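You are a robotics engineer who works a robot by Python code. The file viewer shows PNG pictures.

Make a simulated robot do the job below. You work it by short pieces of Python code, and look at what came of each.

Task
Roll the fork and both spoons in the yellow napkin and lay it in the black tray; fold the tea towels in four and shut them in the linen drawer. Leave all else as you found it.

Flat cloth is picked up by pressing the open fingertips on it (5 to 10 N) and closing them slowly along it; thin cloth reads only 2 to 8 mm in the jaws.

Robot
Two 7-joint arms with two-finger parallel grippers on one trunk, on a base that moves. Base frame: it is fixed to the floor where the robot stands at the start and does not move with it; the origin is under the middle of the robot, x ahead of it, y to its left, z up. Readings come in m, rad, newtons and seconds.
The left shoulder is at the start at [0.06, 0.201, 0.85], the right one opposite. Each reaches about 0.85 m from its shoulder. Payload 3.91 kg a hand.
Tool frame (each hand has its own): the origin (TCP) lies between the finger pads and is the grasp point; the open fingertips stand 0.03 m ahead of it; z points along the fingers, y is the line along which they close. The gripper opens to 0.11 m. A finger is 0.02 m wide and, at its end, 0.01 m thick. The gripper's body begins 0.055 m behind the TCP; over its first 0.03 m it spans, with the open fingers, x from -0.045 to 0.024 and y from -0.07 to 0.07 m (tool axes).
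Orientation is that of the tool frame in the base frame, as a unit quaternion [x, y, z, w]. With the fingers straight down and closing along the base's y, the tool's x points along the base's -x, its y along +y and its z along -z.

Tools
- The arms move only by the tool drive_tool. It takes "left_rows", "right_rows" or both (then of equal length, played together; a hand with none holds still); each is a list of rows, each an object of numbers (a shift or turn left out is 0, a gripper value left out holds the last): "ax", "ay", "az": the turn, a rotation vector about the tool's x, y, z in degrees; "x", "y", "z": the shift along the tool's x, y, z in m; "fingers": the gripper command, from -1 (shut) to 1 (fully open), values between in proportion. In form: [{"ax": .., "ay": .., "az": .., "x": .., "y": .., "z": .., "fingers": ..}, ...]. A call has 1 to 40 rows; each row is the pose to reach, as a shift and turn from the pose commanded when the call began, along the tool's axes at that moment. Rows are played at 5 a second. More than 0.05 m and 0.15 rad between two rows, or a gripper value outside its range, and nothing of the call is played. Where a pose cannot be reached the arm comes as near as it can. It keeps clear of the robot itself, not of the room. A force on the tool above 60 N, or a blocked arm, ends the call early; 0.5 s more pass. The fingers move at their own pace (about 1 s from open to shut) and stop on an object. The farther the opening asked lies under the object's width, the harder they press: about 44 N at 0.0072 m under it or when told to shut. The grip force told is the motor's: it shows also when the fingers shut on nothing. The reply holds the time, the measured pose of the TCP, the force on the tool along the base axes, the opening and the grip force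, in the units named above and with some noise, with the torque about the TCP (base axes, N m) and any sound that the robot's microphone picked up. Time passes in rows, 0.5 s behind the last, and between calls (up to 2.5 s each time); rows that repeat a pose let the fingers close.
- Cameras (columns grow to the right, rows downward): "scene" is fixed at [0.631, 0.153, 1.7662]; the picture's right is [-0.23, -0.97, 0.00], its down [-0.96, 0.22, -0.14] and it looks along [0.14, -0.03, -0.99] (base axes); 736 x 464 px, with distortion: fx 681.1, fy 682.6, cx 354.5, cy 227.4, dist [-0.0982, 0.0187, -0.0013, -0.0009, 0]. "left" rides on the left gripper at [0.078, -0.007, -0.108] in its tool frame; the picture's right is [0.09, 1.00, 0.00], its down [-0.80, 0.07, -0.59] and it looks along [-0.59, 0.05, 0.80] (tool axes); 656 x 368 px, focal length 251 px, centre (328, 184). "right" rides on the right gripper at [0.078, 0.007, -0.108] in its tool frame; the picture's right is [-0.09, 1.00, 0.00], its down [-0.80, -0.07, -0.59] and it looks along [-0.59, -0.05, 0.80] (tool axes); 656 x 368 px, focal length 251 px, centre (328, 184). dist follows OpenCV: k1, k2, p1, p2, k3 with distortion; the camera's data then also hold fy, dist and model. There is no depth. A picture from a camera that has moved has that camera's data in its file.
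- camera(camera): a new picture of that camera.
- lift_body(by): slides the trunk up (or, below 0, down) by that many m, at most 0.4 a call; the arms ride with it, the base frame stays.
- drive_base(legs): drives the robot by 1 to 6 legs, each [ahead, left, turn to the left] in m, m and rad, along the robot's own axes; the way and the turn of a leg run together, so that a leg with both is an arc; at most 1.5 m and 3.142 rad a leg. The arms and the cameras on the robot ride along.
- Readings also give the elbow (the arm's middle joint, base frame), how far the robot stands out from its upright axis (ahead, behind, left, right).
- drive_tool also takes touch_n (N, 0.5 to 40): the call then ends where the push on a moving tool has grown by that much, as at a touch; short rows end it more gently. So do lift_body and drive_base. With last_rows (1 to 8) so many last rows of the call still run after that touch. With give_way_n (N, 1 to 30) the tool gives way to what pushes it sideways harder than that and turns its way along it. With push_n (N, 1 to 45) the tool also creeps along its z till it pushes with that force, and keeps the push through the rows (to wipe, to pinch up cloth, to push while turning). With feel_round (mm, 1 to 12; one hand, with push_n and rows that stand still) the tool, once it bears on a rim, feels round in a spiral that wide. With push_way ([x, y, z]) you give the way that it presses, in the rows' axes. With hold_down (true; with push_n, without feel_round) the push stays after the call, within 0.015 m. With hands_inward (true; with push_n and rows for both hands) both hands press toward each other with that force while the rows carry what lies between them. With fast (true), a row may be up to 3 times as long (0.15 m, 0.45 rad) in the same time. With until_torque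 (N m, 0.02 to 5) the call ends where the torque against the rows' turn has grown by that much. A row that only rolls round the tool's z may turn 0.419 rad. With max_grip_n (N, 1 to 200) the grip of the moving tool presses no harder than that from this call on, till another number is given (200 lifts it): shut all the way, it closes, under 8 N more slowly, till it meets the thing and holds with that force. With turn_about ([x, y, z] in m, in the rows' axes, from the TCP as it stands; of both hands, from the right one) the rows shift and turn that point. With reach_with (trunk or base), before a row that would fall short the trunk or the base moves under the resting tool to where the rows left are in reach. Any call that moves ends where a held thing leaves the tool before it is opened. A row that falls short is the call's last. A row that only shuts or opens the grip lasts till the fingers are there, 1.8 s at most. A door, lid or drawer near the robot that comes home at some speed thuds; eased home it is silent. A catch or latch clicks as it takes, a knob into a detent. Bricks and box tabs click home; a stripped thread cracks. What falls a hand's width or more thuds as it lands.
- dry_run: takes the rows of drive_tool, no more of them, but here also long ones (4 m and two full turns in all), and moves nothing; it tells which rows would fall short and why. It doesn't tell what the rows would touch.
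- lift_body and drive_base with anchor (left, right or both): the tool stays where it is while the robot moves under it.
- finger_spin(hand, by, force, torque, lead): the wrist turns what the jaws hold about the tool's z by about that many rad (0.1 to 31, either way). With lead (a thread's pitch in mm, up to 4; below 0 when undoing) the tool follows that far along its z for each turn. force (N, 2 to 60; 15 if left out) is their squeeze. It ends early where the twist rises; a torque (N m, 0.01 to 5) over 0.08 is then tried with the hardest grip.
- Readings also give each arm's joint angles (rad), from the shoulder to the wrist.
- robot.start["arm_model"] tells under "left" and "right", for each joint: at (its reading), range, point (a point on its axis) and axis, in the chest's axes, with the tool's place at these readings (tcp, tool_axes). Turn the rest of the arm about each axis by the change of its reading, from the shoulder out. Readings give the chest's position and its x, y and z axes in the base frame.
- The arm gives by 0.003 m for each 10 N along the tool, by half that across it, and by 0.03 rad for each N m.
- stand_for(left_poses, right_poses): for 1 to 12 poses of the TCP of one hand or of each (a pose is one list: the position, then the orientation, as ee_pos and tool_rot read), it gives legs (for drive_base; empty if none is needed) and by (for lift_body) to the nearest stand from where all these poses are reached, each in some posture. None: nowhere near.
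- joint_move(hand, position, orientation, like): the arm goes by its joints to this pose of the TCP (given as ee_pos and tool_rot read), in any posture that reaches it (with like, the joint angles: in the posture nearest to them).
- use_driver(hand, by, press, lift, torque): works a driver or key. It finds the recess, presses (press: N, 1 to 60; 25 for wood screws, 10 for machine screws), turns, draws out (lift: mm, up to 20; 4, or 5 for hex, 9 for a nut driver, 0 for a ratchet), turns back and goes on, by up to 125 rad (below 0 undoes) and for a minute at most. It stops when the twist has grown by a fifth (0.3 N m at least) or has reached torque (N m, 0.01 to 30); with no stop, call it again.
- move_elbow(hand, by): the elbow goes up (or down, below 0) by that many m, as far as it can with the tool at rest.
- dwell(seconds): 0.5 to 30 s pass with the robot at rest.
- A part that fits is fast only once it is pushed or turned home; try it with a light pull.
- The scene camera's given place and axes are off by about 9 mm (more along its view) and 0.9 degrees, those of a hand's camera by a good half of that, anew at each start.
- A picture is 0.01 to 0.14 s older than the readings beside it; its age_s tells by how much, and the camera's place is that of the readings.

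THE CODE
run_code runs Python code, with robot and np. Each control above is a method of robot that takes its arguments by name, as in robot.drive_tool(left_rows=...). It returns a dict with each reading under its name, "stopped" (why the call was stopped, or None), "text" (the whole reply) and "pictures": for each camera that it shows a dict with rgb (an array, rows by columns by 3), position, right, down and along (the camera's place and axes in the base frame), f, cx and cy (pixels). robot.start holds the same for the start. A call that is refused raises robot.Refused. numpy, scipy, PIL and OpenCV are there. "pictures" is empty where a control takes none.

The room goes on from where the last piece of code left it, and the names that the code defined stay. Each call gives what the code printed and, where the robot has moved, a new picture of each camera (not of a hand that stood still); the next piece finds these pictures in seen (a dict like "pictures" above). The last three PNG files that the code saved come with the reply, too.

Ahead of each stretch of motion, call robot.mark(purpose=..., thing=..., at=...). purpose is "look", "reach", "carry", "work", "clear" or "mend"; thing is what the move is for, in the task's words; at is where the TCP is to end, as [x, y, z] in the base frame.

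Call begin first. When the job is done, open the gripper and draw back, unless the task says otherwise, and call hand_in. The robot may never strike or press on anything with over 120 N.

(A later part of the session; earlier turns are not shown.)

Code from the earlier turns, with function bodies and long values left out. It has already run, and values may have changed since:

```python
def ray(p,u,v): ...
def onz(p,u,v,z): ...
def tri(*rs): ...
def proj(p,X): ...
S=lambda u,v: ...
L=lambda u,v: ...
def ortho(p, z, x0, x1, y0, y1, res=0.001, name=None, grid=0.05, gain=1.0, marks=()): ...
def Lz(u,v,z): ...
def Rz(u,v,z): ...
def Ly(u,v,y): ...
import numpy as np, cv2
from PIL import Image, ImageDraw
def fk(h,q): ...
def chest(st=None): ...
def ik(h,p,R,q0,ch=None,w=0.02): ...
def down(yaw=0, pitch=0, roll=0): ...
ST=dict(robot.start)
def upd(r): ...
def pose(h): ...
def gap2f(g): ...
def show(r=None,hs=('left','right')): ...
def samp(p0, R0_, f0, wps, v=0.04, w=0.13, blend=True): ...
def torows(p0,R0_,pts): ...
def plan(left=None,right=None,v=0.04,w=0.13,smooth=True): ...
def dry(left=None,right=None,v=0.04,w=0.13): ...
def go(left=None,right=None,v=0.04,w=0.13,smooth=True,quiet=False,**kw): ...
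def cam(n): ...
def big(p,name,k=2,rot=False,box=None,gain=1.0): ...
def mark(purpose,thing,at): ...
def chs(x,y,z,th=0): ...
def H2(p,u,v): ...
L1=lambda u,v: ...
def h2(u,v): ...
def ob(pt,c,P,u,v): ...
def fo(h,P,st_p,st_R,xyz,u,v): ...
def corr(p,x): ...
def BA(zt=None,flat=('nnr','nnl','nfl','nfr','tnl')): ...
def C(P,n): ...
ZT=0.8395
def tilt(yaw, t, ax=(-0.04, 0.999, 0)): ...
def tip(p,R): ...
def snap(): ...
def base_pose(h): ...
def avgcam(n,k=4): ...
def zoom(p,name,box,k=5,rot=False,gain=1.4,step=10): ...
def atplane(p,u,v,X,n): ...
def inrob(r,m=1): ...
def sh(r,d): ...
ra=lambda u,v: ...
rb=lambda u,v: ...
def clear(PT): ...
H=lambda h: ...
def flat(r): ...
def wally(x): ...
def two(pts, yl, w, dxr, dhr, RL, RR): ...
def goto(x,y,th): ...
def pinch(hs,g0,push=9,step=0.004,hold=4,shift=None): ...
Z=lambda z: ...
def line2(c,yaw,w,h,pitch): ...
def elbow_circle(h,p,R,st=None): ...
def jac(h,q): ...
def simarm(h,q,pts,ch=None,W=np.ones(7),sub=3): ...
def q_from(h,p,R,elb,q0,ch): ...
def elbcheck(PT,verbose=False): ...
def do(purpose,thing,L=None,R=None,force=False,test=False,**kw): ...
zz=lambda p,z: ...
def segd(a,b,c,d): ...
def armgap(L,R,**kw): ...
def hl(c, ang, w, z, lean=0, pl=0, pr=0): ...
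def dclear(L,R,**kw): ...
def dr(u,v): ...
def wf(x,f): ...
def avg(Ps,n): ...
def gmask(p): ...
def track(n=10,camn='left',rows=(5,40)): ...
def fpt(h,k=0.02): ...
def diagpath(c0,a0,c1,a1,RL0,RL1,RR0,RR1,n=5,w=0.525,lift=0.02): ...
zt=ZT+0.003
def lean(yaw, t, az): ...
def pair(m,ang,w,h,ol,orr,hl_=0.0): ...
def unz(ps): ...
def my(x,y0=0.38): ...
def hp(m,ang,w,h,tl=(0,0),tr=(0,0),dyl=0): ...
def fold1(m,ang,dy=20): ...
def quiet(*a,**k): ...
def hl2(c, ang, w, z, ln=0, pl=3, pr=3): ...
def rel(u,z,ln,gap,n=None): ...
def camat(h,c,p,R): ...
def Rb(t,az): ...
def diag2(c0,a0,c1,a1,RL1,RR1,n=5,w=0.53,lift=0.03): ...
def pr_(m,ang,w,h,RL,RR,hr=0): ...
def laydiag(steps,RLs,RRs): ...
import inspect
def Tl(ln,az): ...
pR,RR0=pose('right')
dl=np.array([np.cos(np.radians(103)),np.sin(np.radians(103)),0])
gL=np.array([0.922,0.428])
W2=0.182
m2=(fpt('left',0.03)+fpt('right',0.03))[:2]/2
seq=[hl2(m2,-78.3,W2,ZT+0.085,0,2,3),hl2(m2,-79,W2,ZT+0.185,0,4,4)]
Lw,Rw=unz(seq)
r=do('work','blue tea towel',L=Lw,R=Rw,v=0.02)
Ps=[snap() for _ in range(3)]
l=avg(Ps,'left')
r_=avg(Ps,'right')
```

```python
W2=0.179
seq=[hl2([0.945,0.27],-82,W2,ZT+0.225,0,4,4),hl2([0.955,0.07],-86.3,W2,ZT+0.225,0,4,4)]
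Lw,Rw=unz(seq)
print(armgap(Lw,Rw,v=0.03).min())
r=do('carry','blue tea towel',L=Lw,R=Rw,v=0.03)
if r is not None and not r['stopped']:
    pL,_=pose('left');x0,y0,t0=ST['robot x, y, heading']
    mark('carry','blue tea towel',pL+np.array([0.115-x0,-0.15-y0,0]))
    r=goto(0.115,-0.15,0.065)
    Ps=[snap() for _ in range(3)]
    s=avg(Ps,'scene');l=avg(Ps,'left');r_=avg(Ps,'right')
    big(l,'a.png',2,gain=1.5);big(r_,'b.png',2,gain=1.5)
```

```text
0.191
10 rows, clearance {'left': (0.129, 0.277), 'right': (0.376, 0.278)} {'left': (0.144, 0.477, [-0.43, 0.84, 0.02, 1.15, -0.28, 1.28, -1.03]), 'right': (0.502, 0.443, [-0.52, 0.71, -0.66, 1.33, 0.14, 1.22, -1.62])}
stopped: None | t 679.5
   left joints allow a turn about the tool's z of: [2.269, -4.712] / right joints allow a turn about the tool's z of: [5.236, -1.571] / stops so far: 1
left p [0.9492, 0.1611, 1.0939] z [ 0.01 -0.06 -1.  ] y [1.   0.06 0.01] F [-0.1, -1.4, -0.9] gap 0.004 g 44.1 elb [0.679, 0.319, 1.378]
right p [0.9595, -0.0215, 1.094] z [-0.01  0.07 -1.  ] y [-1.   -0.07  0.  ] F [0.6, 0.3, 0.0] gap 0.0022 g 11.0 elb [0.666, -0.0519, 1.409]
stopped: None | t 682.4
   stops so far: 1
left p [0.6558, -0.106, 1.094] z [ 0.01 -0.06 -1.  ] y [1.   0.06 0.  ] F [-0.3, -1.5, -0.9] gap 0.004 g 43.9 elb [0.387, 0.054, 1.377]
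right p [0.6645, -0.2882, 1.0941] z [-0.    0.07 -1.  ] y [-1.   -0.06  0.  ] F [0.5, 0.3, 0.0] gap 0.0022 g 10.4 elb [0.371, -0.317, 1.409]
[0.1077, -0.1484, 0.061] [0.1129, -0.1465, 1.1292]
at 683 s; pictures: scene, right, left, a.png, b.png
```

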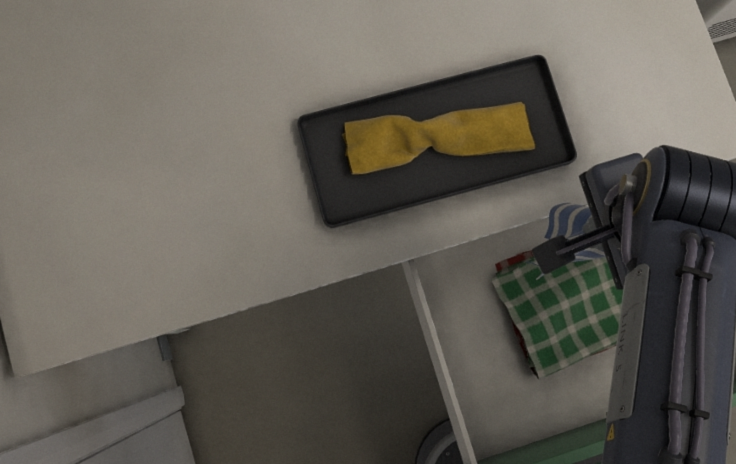

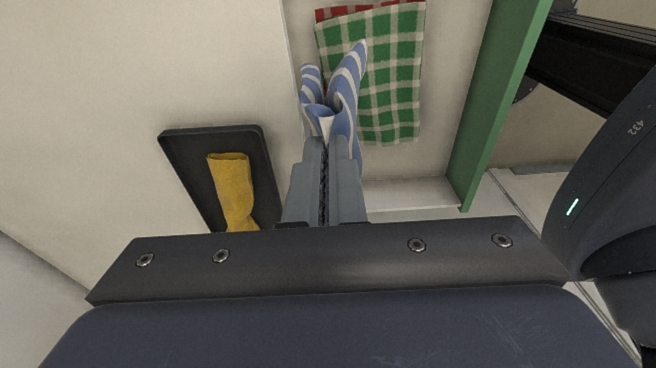

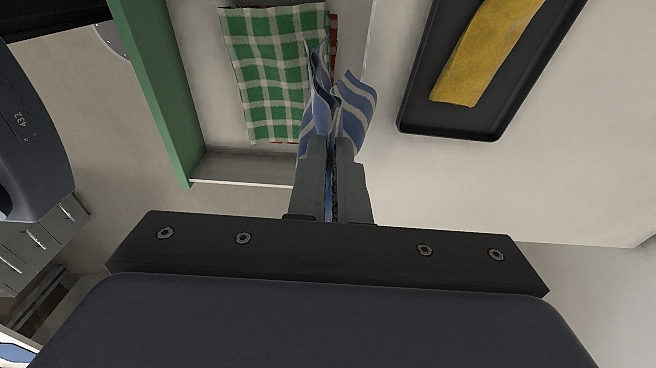

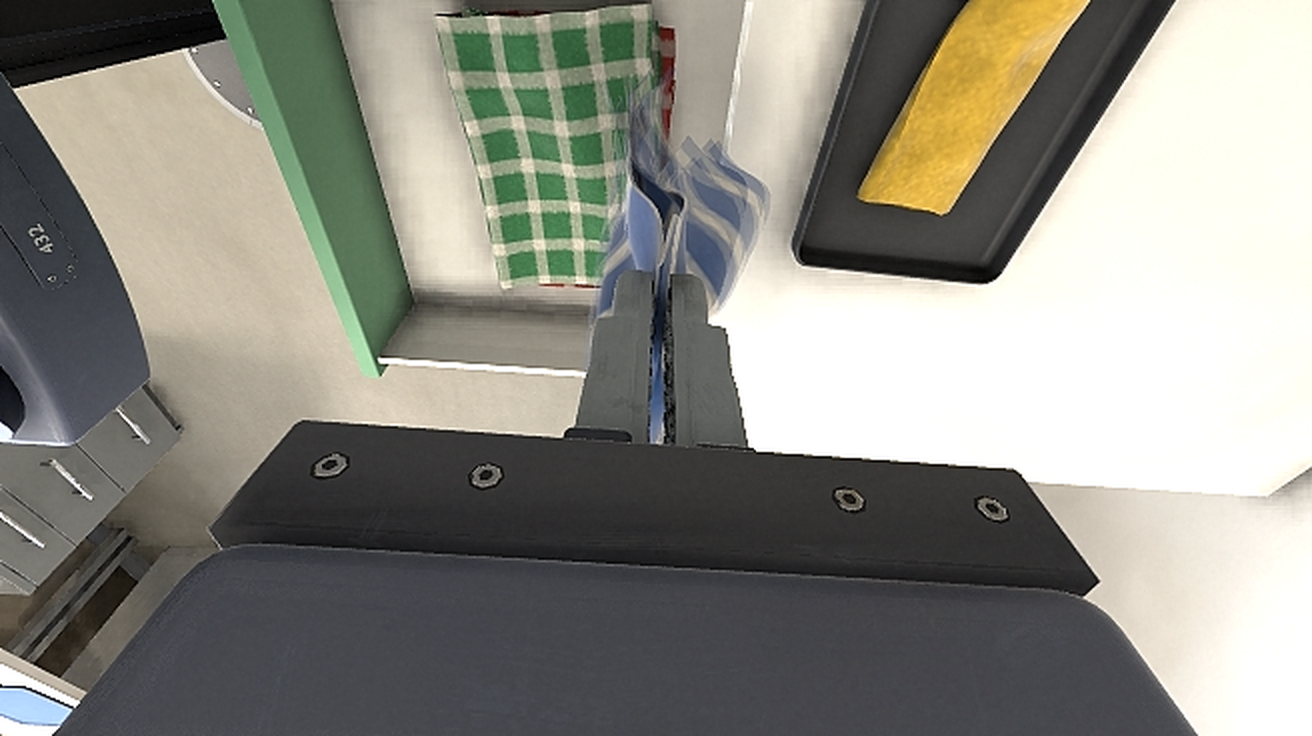

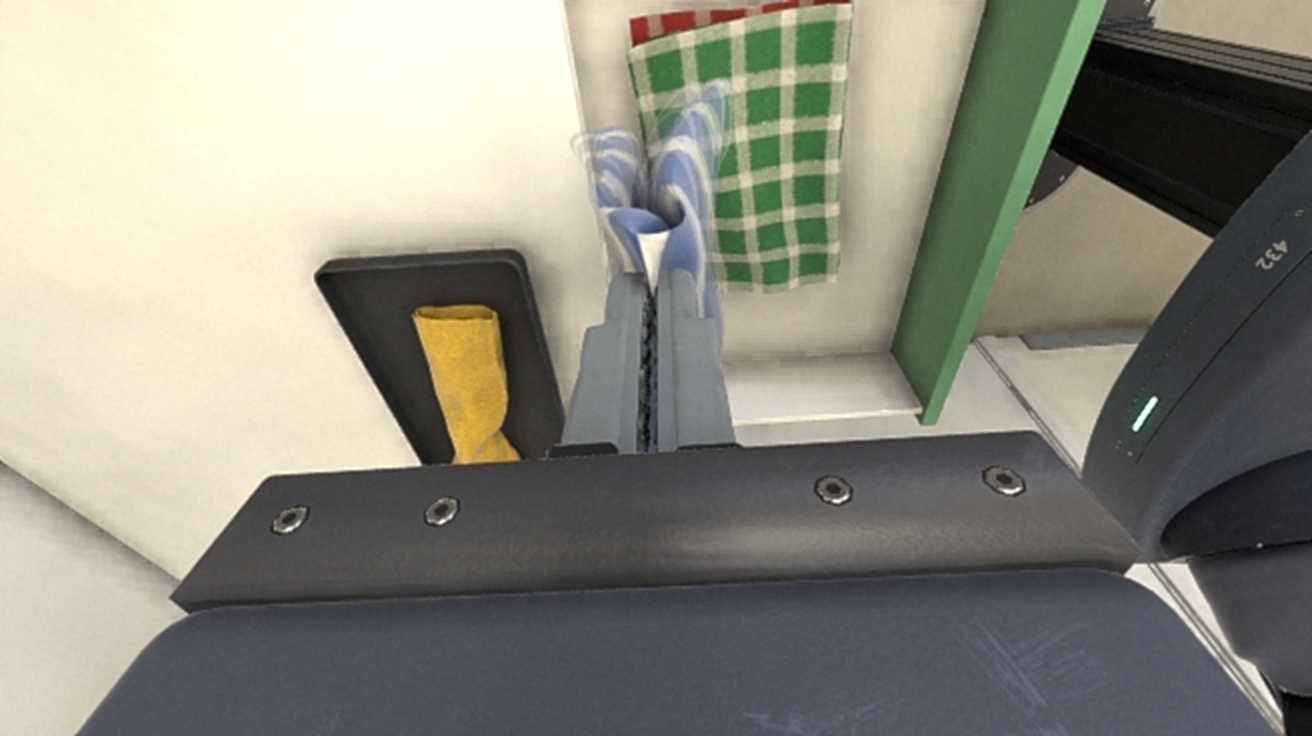

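```python
from scipy.ndimage import uniform_filter
def gray(c,z): 
    im=ortho(c,z,0.46,0.72,-0.36,-0.04,0.001).astype(float);return im[...,0]+im[...,2]*0.5, im
zs=np.arange(0.71,0.785,0.0025)
def ncc(a,b,k=35):
    ma,mb=uniform_filter(a,k),uniform_filter(b,k)
    return (uniform_filter(a*b,k)-ma*mb)/np.sqrt((uniform_filter(a*a,k)-ma**2+1)*(uniform_filter(b*b,k)-mb**2+1))
for nm,(A,B) in dict(lr=(l,r_),ls=(l,s),rs=(r_,s)).items():
    sc=np.array([ncc(gray(A,z)[0],gray(B,z)[0]) for z in zs]);zb=zs[sc.argmax(0)];q=sc.max(0)
    print(nm)
    for x in (0.66,0.62,0.58,0.55,0.52,0.505):
        print(x,' '.join(f'{zb[int((0.72-x)*1000),int((-0.04-y)*1000)]:.3f}' if q[int((0.72-x)*1000),int((-0.04-y)*1000)]>0.8 else '  -  ' for y in (-0.09,-0.12,-0.16,-0.2,-0.24,-0.28,-0.31)))
Image.fromarray(np.hstack([np.clip(gray(c,0.74)[1]*1.4,0,255).astype('u1') for c in (l,r_,s)])).resize((1440,390)).save('a.png')
```

```text
lr
0.66   -     -     -     -     -     -     -  
0.62   -     -     -     -     -     -     -  
0.58   -   0.730 0.732 0.725 0.717 0.720 0.720
0.55   -   0.737 0.730 0.720 0.717 0.722 0.722
0.52   -   0.737 0.727 0.722 0.725 0.732 0.732
0.505   -   0.737 0.732 0.727 0.730 0.735   -  
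ls
0.66 0.785   -     -     -     -     -     -  
0.62 0.710 0.710   -     -     -     -     -  
0.58 0.720 0.717 0.715 0.710 0.710   -     -  
0.55 0.732 0.727 0.715 0.710 0.710   -     -  
0.52 0.735 0.725 0.715 0.710   -     -     -  
0.505   -   0.727 0.725 0.717   -     -     -  
rs
0.66   -     -     -     -     -     -     -  
0.62   -     -     -     -     -     -     -  
0.58   -   0.732 0.732 0.772   -     -     -  
0.55   -   0.737 0.730 0.720 0.717   -     -  
0.52   -   0.737 0.727 0.722   -     -     -  
0.505   -   0.737 0.732 0.725   -     -     -
at 683 s; pictures: a.png
```

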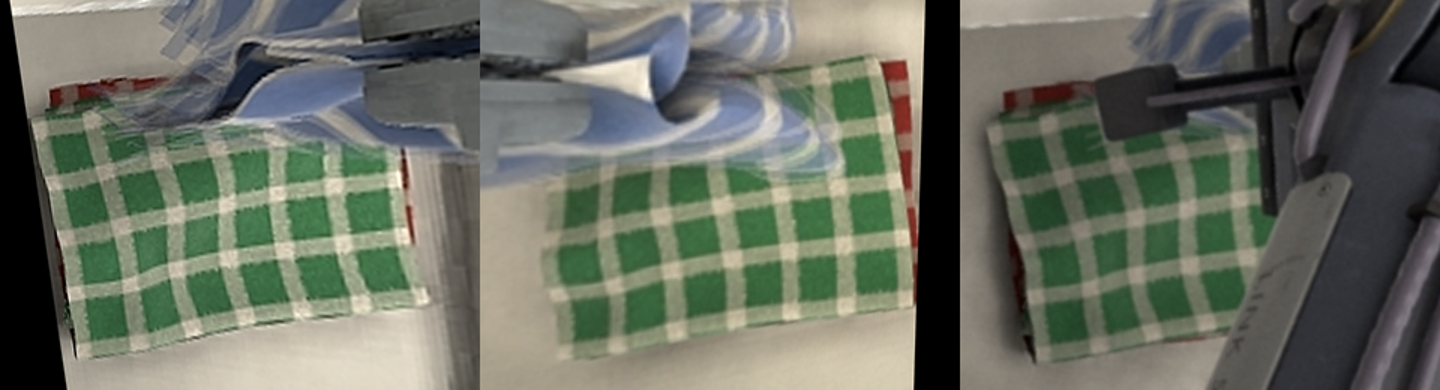

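```python
def dl_(u,z,ln): return hl2(dr(u,0.168),-86.3,W2,z,ln,3,3)
seq=[dl_(0.262,0.98,2),dl_(0.272,0.915,3)]
rest=[dl_(0.272,0.885,4),dl_(0.236,0.862,8),dl_(0.188,0.812,13),dl_(0.143,0.772,20),dl_(0.120,0.758,22)]
Lw,Rw=unz(seq+rest);print(dclear(Lw,Rw,v=0.025));quiet('carry','x',L=Lw,R=Rw,v=0.025)
Lw,Rw=unz(seq)
r=do('carry','blue tea towel',L=Lw,R=Rw,v=0.025)
r=upd(robot.dwell(seconds=3))
Ps=[snap() for _ in range(3)]
s=avg(Ps,'scene');l=avg(Ps,'left');r_=avg(Ps,'right')
big(l,'a.png',4,gain=1.4,box=(200,0,460,200));big(r_,'b.png',4,gain=1.4,box=(200,0,460,200))
```

```text
{'left': {'front': 0.028, 'right': 0.217, 'left': 0.085, 'table': 0.051, 'floor': 0.044}, 'right': {'front': 0.028, 'right': 0.046, 'left': 0.301, 'table': 0.051, 'floor': 0.044}}
19 rows: every row is in reach {'left': (0.63, 0.122), 'right': (0.88, 0.122)} {'left': (0.509, 0.372, [-1.01, 1.43, -0.57, 2.01, -0.28, -0.29, -0.46]), 'right': (0.862, 0.381, [-0.06, 1.1, -0.22, 2.19, 0.16, -0.54, -1.8])}
7 rows, clearance {'left': (0.63, 0.16), 'right': (0.88, 0.16)} {'left': (0.509, 0.428, [-0.37, 1.04, -0.02, 1.3, -0.37, 0.89, -0.98]), 'right': (0.863, 0.456, [-0.4, 0.93, -0.57, 1.46, 0.21, 0.8, -1.68])}
stopped: None | t 687.7
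   left joints allow a turn about the tool's z of: [2.269, -4.712] / right joints allow a turn about the tool's z of: [5.236, -2.094] / stops so far: 1
left p [0.664, -0.1045, 0.9446] z [ 0.05 -0.05 -1.  ] y [1.   0.07 0.05] F [-0.2, -1.5, -0.9] gap 0.004 g 43.9 elb [0.43, 0.039, 1.329]
right p [0.6757, -0.2865, 0.9445] z [ 0.04  0.05 -1.  ] y [-1.   -0.06 -0.05] F [0.2, 0.4, 0.3] gap 0.0022 g 10.4 elb [0.429, -0.3, 1.357]
at 691 s; pictures: scene, right, left, a.png, b.png
```

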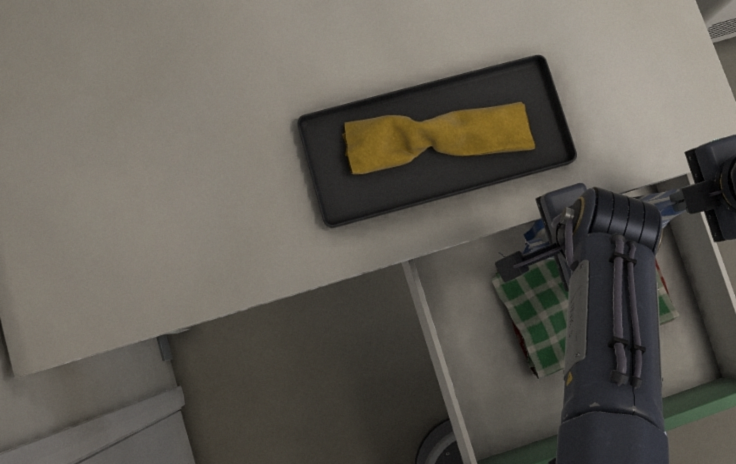

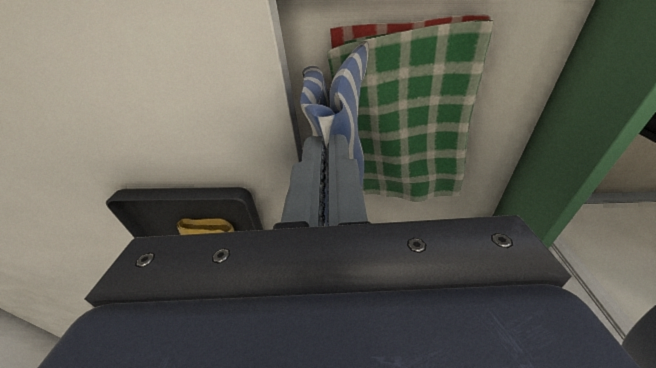

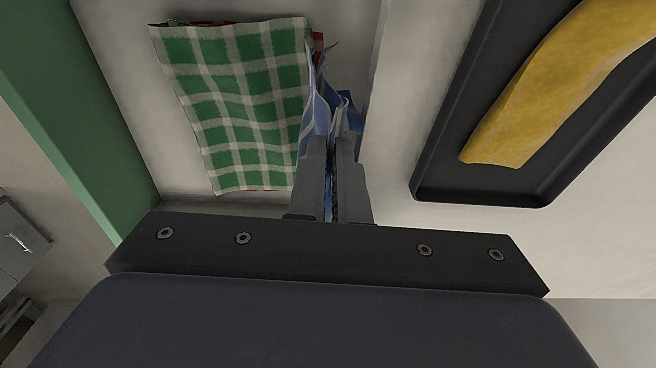

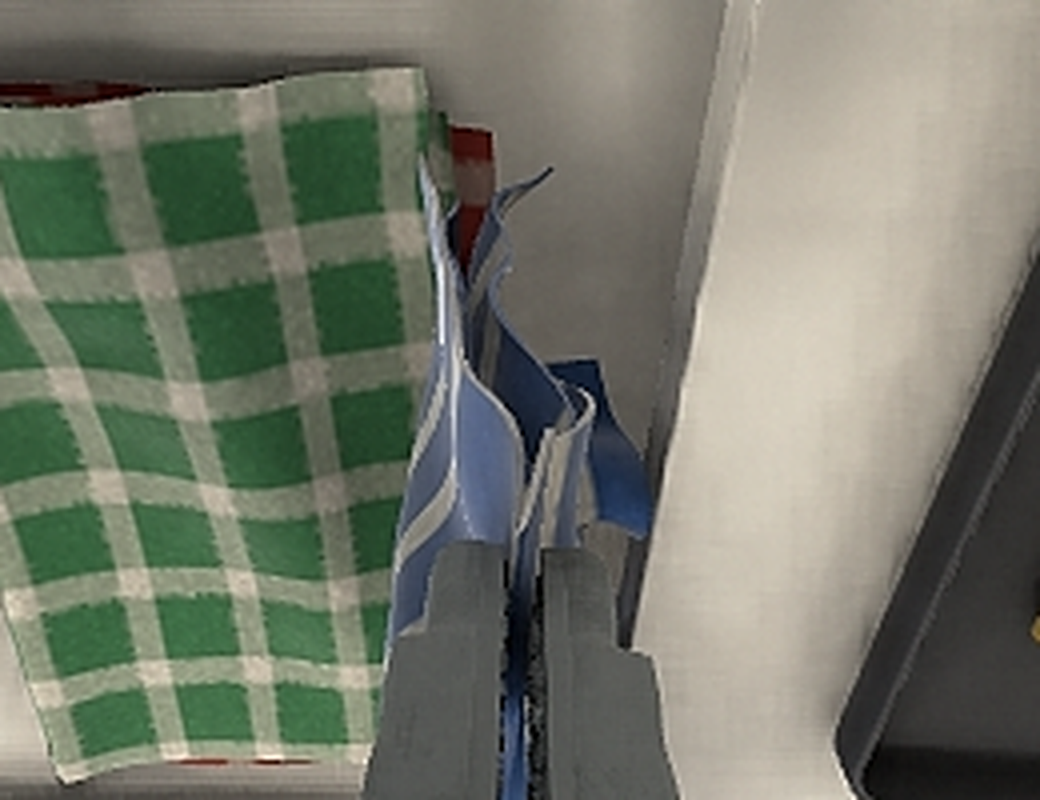

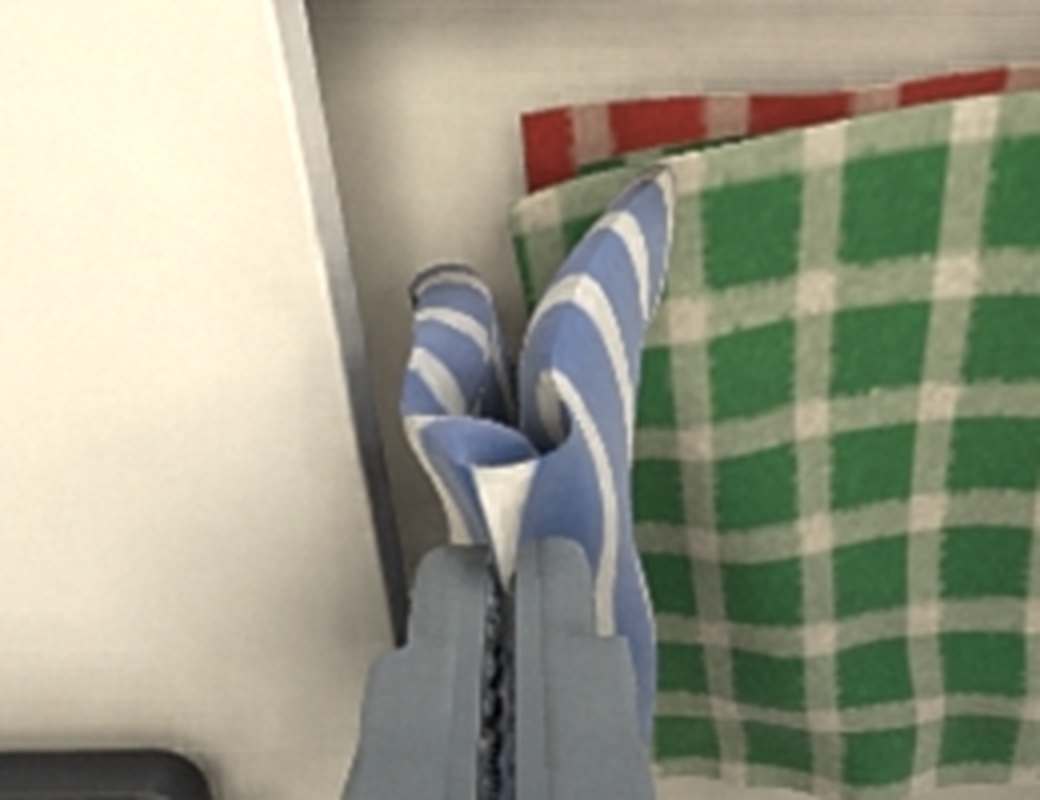

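```python
rest=[dl_(0.279,0.887,9),dl_(0.258,0.858,12),dl_(0.222,0.843,14),dl_(0.180,0.803,17),dl_(0.138,0.770,19),dl_(0.113,0.757,19)]
Lw,Rw=unz(rest);dc=dclear(Lw,Rw,v=0.018);print(dc)
if min(min(v.values()) for v in dc.values())>0.015:
    r=do('carry','blue tea towel',L=Lw,R=Rw,v=0.018)
Ps=[snap() for _ in range(3)]
s=avg(Ps,'scene');l=avg(Ps,'left');r_=avg(Ps,'right')
big(l,'a.png',2,gain=1.4);big(r_,'b.png',2,gain=1.4)
```

```text
{'left': {'front': 0.024, 'right': 0.217, 'left': 0.086, 'table': 0.042, 'floor': 0.043}, 'right': {'front': 0.024, 'right': 0.047, 'left': 0.301, 'table': 0.042, 'floor': 0.043}}
18 rows, clearance {'left': (0.63, 0.121), 'right': (0.88, 0.121)} {'left': (0.53, 0.379, [-0.96, 1.39, -0.53, 2.0, -0.34, -0.24, -0.45]), 'right': (0.864, 0.386, [-0.09, 1.09, -0.24, 2.18, 0.16, -0.46, -1.79])}
stopped: None | t 694.9
   left joints allow a turn about the tool's z of: [1.571, -6.283] / right joints allow a turn about the tool's z of: [6.283, -1.396] / stops so far: 1
left p [0.4972, -0.1148, 0.7851] z [ 0.33 -0.03 -0.95] y [0.94 0.06 0.32] F [0.1, -1.6, -1.1] gap 0.004 g 44.2 elb [0.362, -0.165, 1.279]
right p [0.5093, -0.2974, 0.7843] z [ 0.32  0.08 -0.94] y [-0.94 -0.07 -0.33] F [0.2, -0.1, -0.2] gap 0.0022 g 10.3 elb [0.483, -0.357, 1.284]
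at 695 s; pictures: scene, right, left, a.png, b.png
```

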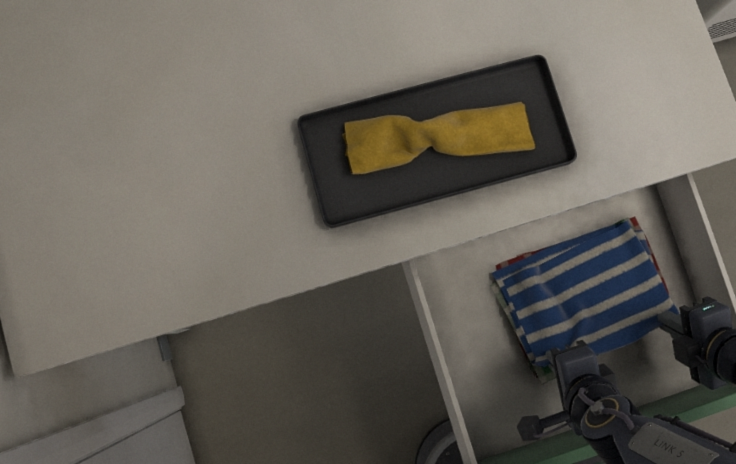

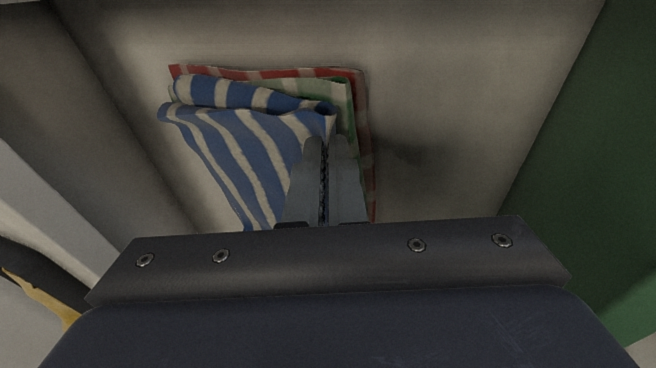

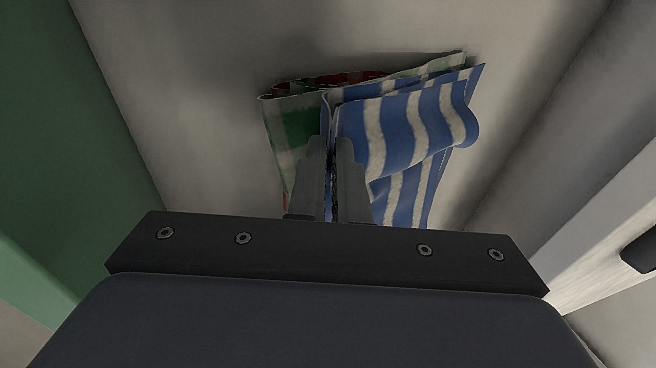

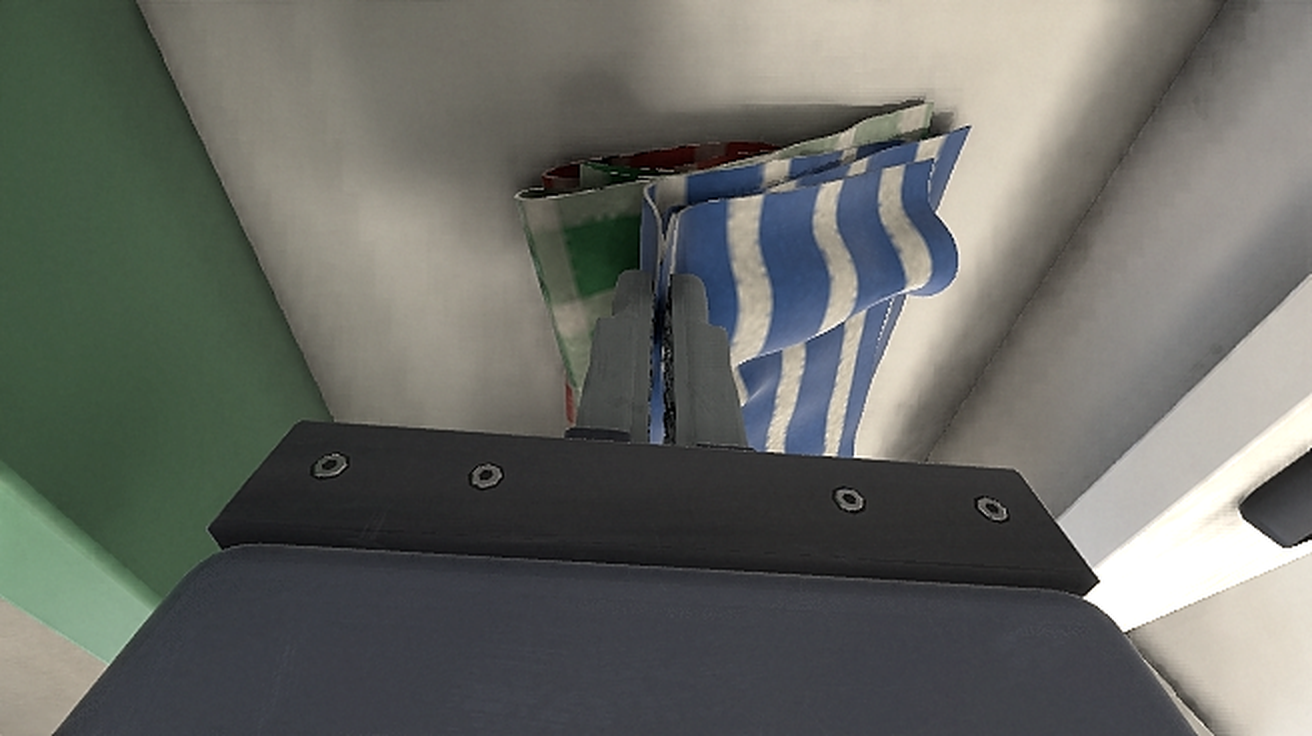

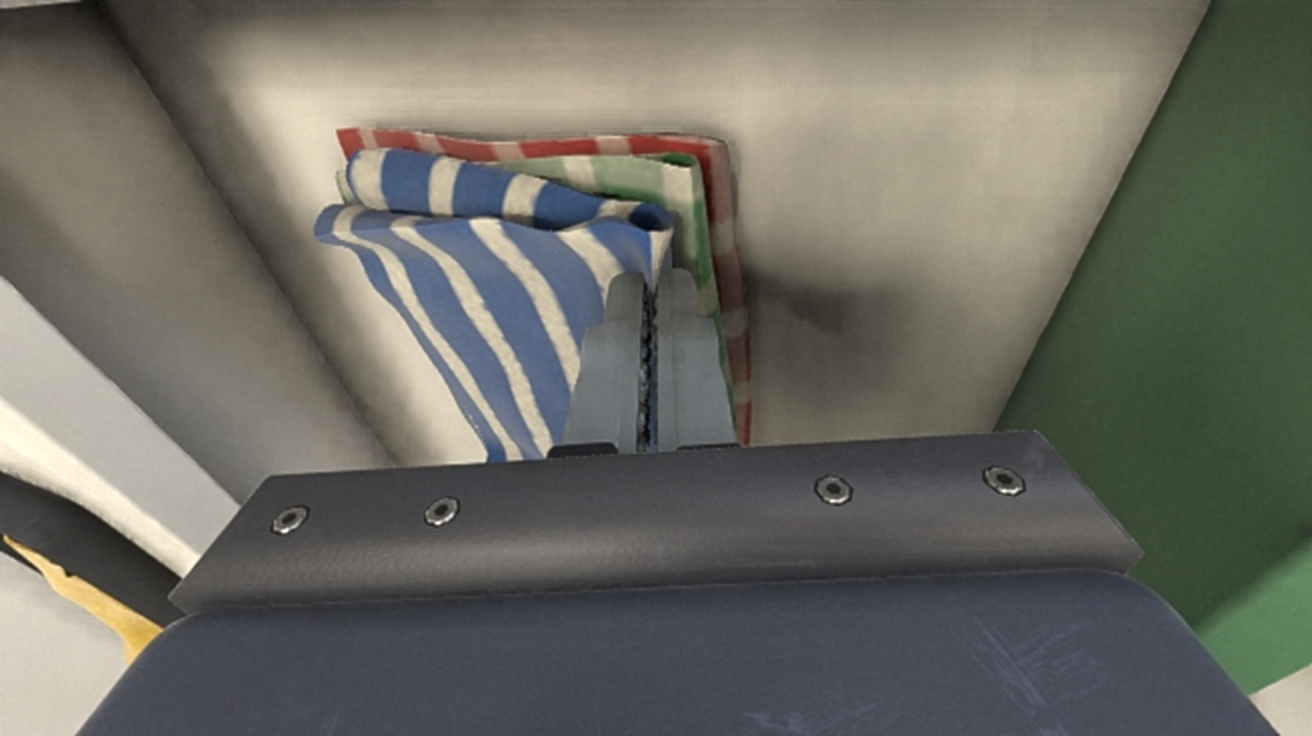

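```python
seq=[rel(0.110,0.756,18,0.022,3),rel(0.089,0.768,7,0.026,2),rel(0.092,0.812,5,0.028),rel(0.14,0.90,3,0.03)]
Lw,Rw=unz(seq);dc=dclear(Lw,Rw,v=0.03);print(dc)
if min(min(v.values()) for v in dc.values())>0.012:
    r=do('clear','blue tea towel',L=Lw,R=Rw,v=0.03)
Ps=[snap() for _ in range(3)]
s=avg(Ps,'scene');l=avg(Ps,'left');r_=avg(Ps,'right')
big(l,'a.png',3,gain=1.4,box=(180,0,500,240));big(r_,'b.png',3,gain=1.4,box=(180,0,500,240))
zoom(s,'c.png',(470,190,710,410),4,gain=1.8,step=20)
```

```text
{'left': {'front': 0.023, 'right': 0.217, 'left': 0.086, 'table': 0.153, 'floor': 0.039}, 'right': {'front': 0.023, 'right': 0.046, 'left': 0.301, 'table': 0.153, 'floor': 0.039}}
11 rows, clearance {'left': (0.631, 9.0), 'right': (0.881, 9.0)} {'left': (0.528, 0.38, [-0.5, 0.85, -0.05, 1.83, -0.46, 0.59, -0.72]), 'right': (0.869, 0.385, [-0.54, 0.74, -0.62, 2.0, 0.22, 0.48, -1.72])}
stopped: None | t 697.6
   left joints allow a turn about the tool's z of: [2.793, -4.887] / right joints allow a turn about the tool's z of: [5.585, -2.269] / stops so far: 1
left p [0.5316, -0.1133, 0.9308] z [ 0.06 -0.05 -1.  ] y [1.   0.06 0.06] F [-0.2, -1.1, -0.9] gap 0.029 g 0.0 elb [0.381, 0.033, 1.382]
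right p [0.544, -0.2948, 0.9307] z [ 0.05  0.05 -1.  ] y [-1.   -0.06 -0.05] F [0.6, -0.1, 0.1] gap 0.0293 g 0.0 elb [0.374, -0.305, 1.406]
at 698 s; pictures: scene, right, left, a.png, b.png, c.png
```

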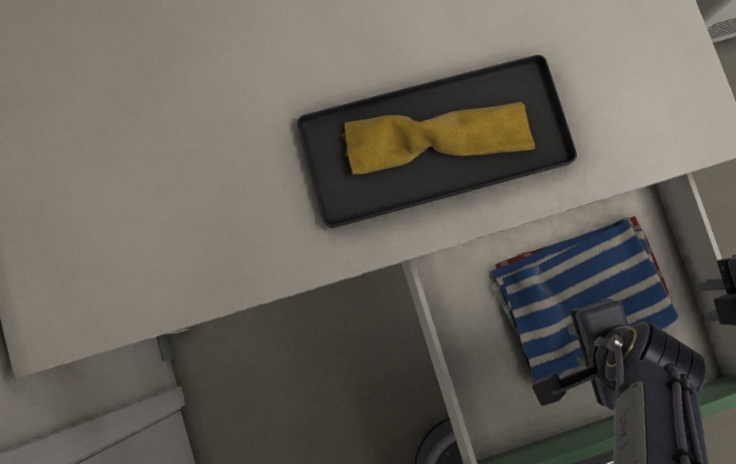

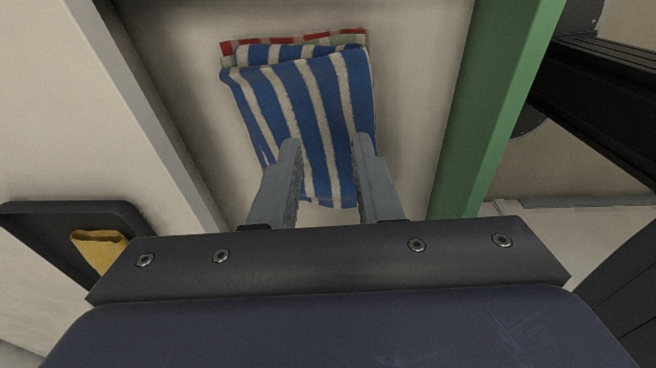

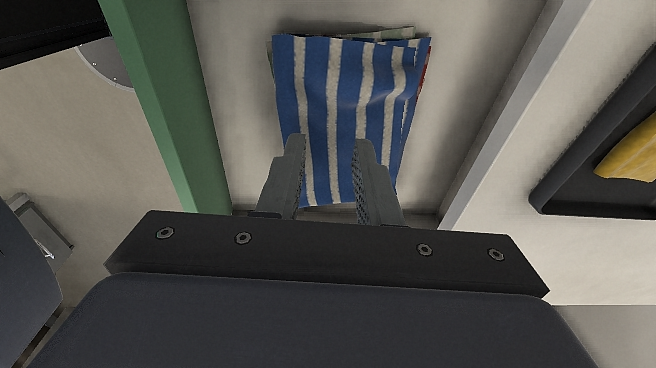

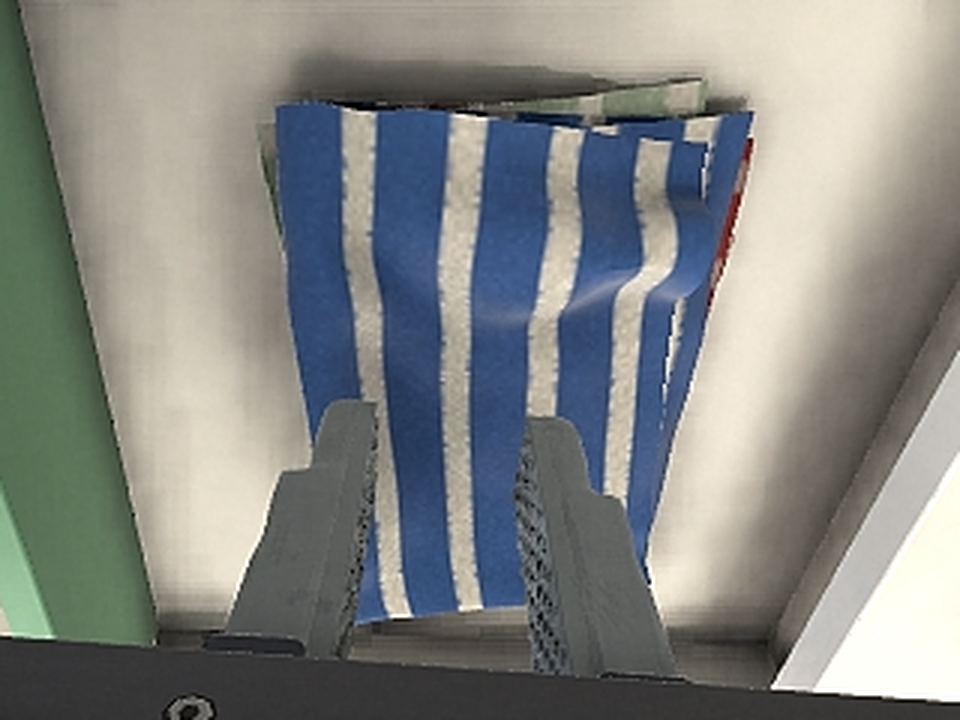

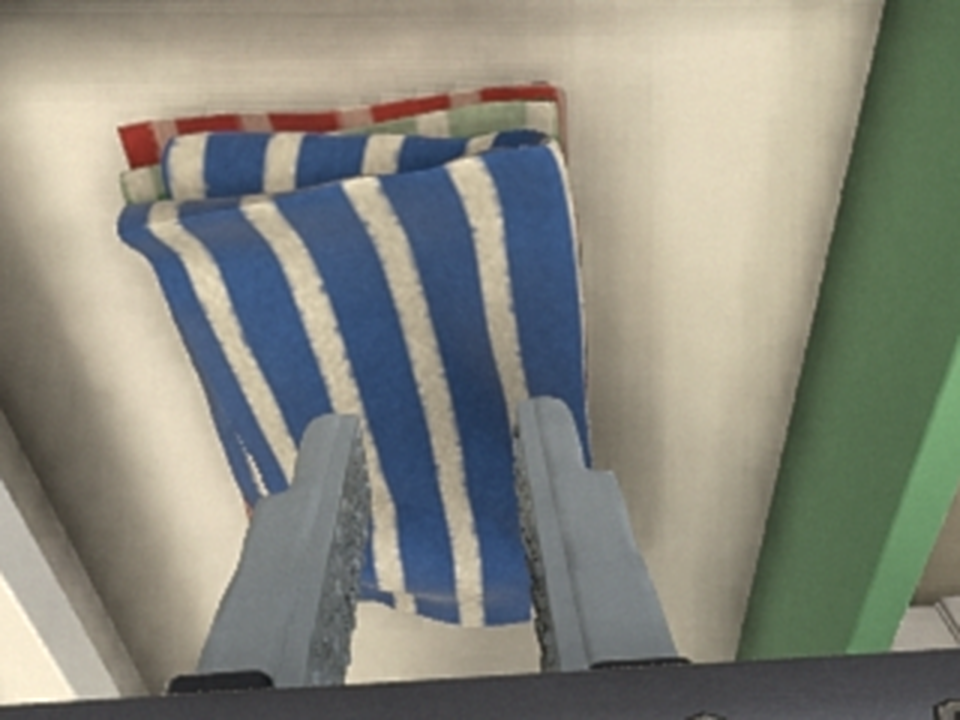

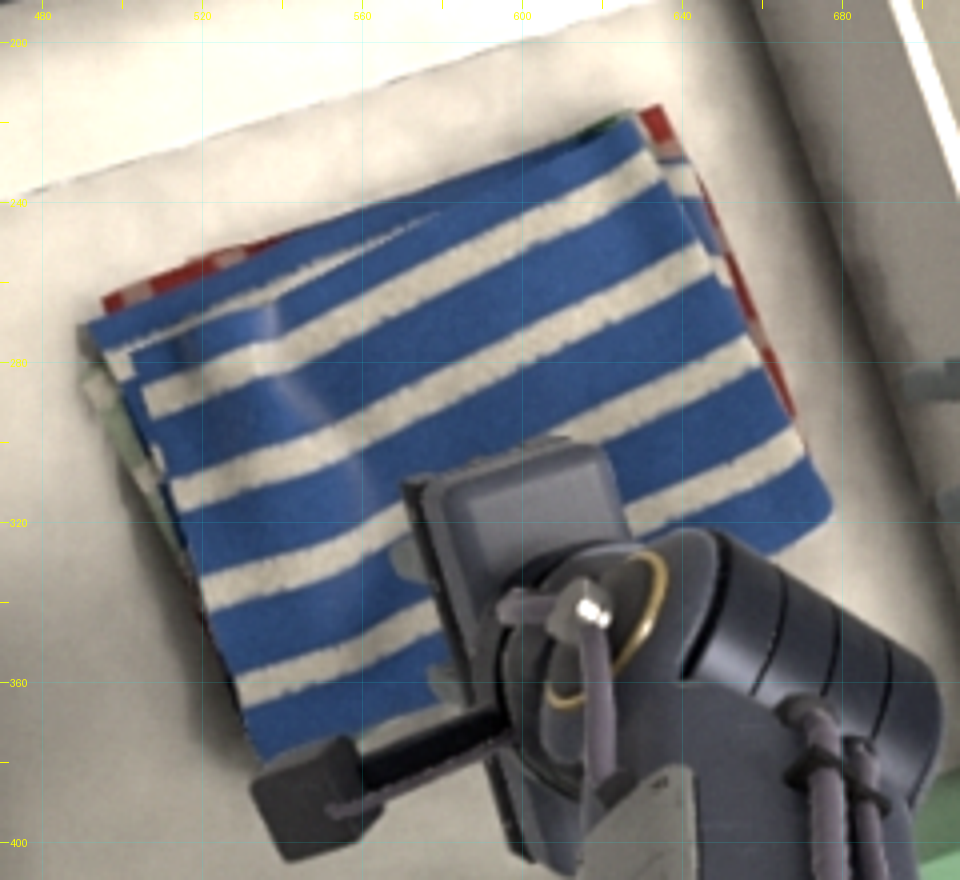

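```python
zs=np.arange(0.715,0.80,0.0025)
for nm,(A,B) in dict(ls=(l,s),rs=(r_,s),lr=(l,r_)).items():
    sc=np.array([ncc(gray(A,z)[0],gray(B,z)[0],45) for z in zs]);zb=zs[sc.argmax(0)];q=sc.max(0)
    print(nm)
    for x in (0.65,0.62,0.58,0.55,0.52):
        print(x,' '.join(f'{zb[int((0.72-x)*1000),int((-0.04-y)*1000)]:.3f}' if q[int((0.72-x)*1000),int((-0.04-y)*1000)]>0.8 else '  -  ' for y in (-0.09,-0.12,-0.16,-0.2,-0.24,-0.28,-0.31)))
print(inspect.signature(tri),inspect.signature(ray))
ortho(s,0.815,0.3,0.8,-0.45,0.1,0.0008,'a.png',gain=1.7,marks=[dr(-0.02,0.1),dr(-0.02,0.3),dr(0,0.1),dr(0,0.3)])
ortho(r_,0.815,0.3,0.8,-0.45,0.1,0.0008,'b.png',gain=1.4,marks=[dr(-0.02,0.1),dr(-0.02,0.3),dr(0,0.1),dr(0,0.3)])
print({k:v for k,v in ST.items() if 'stand' in k or 'trunk' in k})
def pp(u,v,z,t,yaw=93.7):
    R=lean(yaw,t,3.7);return (tip(np.r_[dr(u,v),z],R),R,-1)
for v in (0.12,0.16):
  for t0 in (15,25,35):
    Rw=[pp(-0.02,v,0.875,t0*0.6),pp(-0.05,v,0.83,t0),pp(-0.04,v,0.775,t0),pp(0.1,v,0.77,40),pp(0.31,v,0.765,52)]
    print(v,t0,end=' ');quiet('work','x',R=Rw,L=[(np.array([0.46,0.10,0.98]),down(-70),gap2f(0.05))])
```

```text
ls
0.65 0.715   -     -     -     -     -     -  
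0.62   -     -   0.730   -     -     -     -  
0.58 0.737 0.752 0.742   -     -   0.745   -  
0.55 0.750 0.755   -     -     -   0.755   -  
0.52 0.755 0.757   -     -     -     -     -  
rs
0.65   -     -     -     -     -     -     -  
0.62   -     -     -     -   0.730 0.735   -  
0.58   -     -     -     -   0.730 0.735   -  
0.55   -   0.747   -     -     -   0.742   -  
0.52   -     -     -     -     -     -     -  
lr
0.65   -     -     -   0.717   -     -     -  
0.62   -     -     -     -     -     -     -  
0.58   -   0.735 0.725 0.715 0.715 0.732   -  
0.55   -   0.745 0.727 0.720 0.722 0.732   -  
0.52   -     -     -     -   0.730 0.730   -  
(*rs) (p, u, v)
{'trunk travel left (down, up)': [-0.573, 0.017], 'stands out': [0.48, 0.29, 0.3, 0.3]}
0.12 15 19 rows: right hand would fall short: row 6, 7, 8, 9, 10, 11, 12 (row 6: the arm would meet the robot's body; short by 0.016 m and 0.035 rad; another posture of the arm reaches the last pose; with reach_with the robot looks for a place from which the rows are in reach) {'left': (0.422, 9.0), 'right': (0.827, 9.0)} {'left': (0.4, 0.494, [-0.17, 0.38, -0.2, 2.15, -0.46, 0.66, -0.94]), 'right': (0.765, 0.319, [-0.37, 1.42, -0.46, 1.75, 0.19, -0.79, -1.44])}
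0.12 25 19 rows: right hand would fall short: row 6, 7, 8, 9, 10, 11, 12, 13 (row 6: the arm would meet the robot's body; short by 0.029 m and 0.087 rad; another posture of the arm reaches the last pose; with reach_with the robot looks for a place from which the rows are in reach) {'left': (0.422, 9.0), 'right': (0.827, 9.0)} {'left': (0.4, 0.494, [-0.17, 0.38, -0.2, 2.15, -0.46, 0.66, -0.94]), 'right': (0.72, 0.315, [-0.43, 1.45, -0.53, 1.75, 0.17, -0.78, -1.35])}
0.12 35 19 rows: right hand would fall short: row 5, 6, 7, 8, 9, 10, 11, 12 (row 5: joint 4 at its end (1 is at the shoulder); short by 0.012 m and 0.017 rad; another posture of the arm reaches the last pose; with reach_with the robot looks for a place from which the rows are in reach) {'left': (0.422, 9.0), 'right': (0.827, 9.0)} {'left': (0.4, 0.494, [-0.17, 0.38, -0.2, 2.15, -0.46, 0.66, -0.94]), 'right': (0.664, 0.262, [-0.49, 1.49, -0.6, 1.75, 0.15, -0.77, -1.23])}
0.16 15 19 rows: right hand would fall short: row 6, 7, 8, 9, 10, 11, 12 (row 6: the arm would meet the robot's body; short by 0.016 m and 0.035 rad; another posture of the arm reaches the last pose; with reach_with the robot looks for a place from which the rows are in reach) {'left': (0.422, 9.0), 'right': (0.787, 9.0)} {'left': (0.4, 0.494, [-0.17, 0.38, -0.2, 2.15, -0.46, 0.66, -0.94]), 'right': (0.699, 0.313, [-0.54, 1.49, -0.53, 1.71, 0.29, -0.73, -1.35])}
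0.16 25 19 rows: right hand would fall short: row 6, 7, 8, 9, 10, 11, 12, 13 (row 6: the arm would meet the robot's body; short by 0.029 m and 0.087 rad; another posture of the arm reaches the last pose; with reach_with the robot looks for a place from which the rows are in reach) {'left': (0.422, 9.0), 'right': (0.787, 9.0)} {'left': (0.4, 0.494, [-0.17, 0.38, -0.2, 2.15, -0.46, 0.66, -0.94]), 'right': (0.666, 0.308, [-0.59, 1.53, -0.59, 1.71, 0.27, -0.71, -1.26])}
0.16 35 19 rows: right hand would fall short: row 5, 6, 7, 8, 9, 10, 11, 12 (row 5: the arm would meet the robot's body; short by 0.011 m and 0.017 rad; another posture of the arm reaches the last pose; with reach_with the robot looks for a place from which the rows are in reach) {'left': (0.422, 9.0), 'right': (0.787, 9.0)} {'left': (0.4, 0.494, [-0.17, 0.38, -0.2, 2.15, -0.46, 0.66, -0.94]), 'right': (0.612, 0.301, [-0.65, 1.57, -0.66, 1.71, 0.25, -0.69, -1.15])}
at 698 s; pictures: scene, a.png, b.png
```

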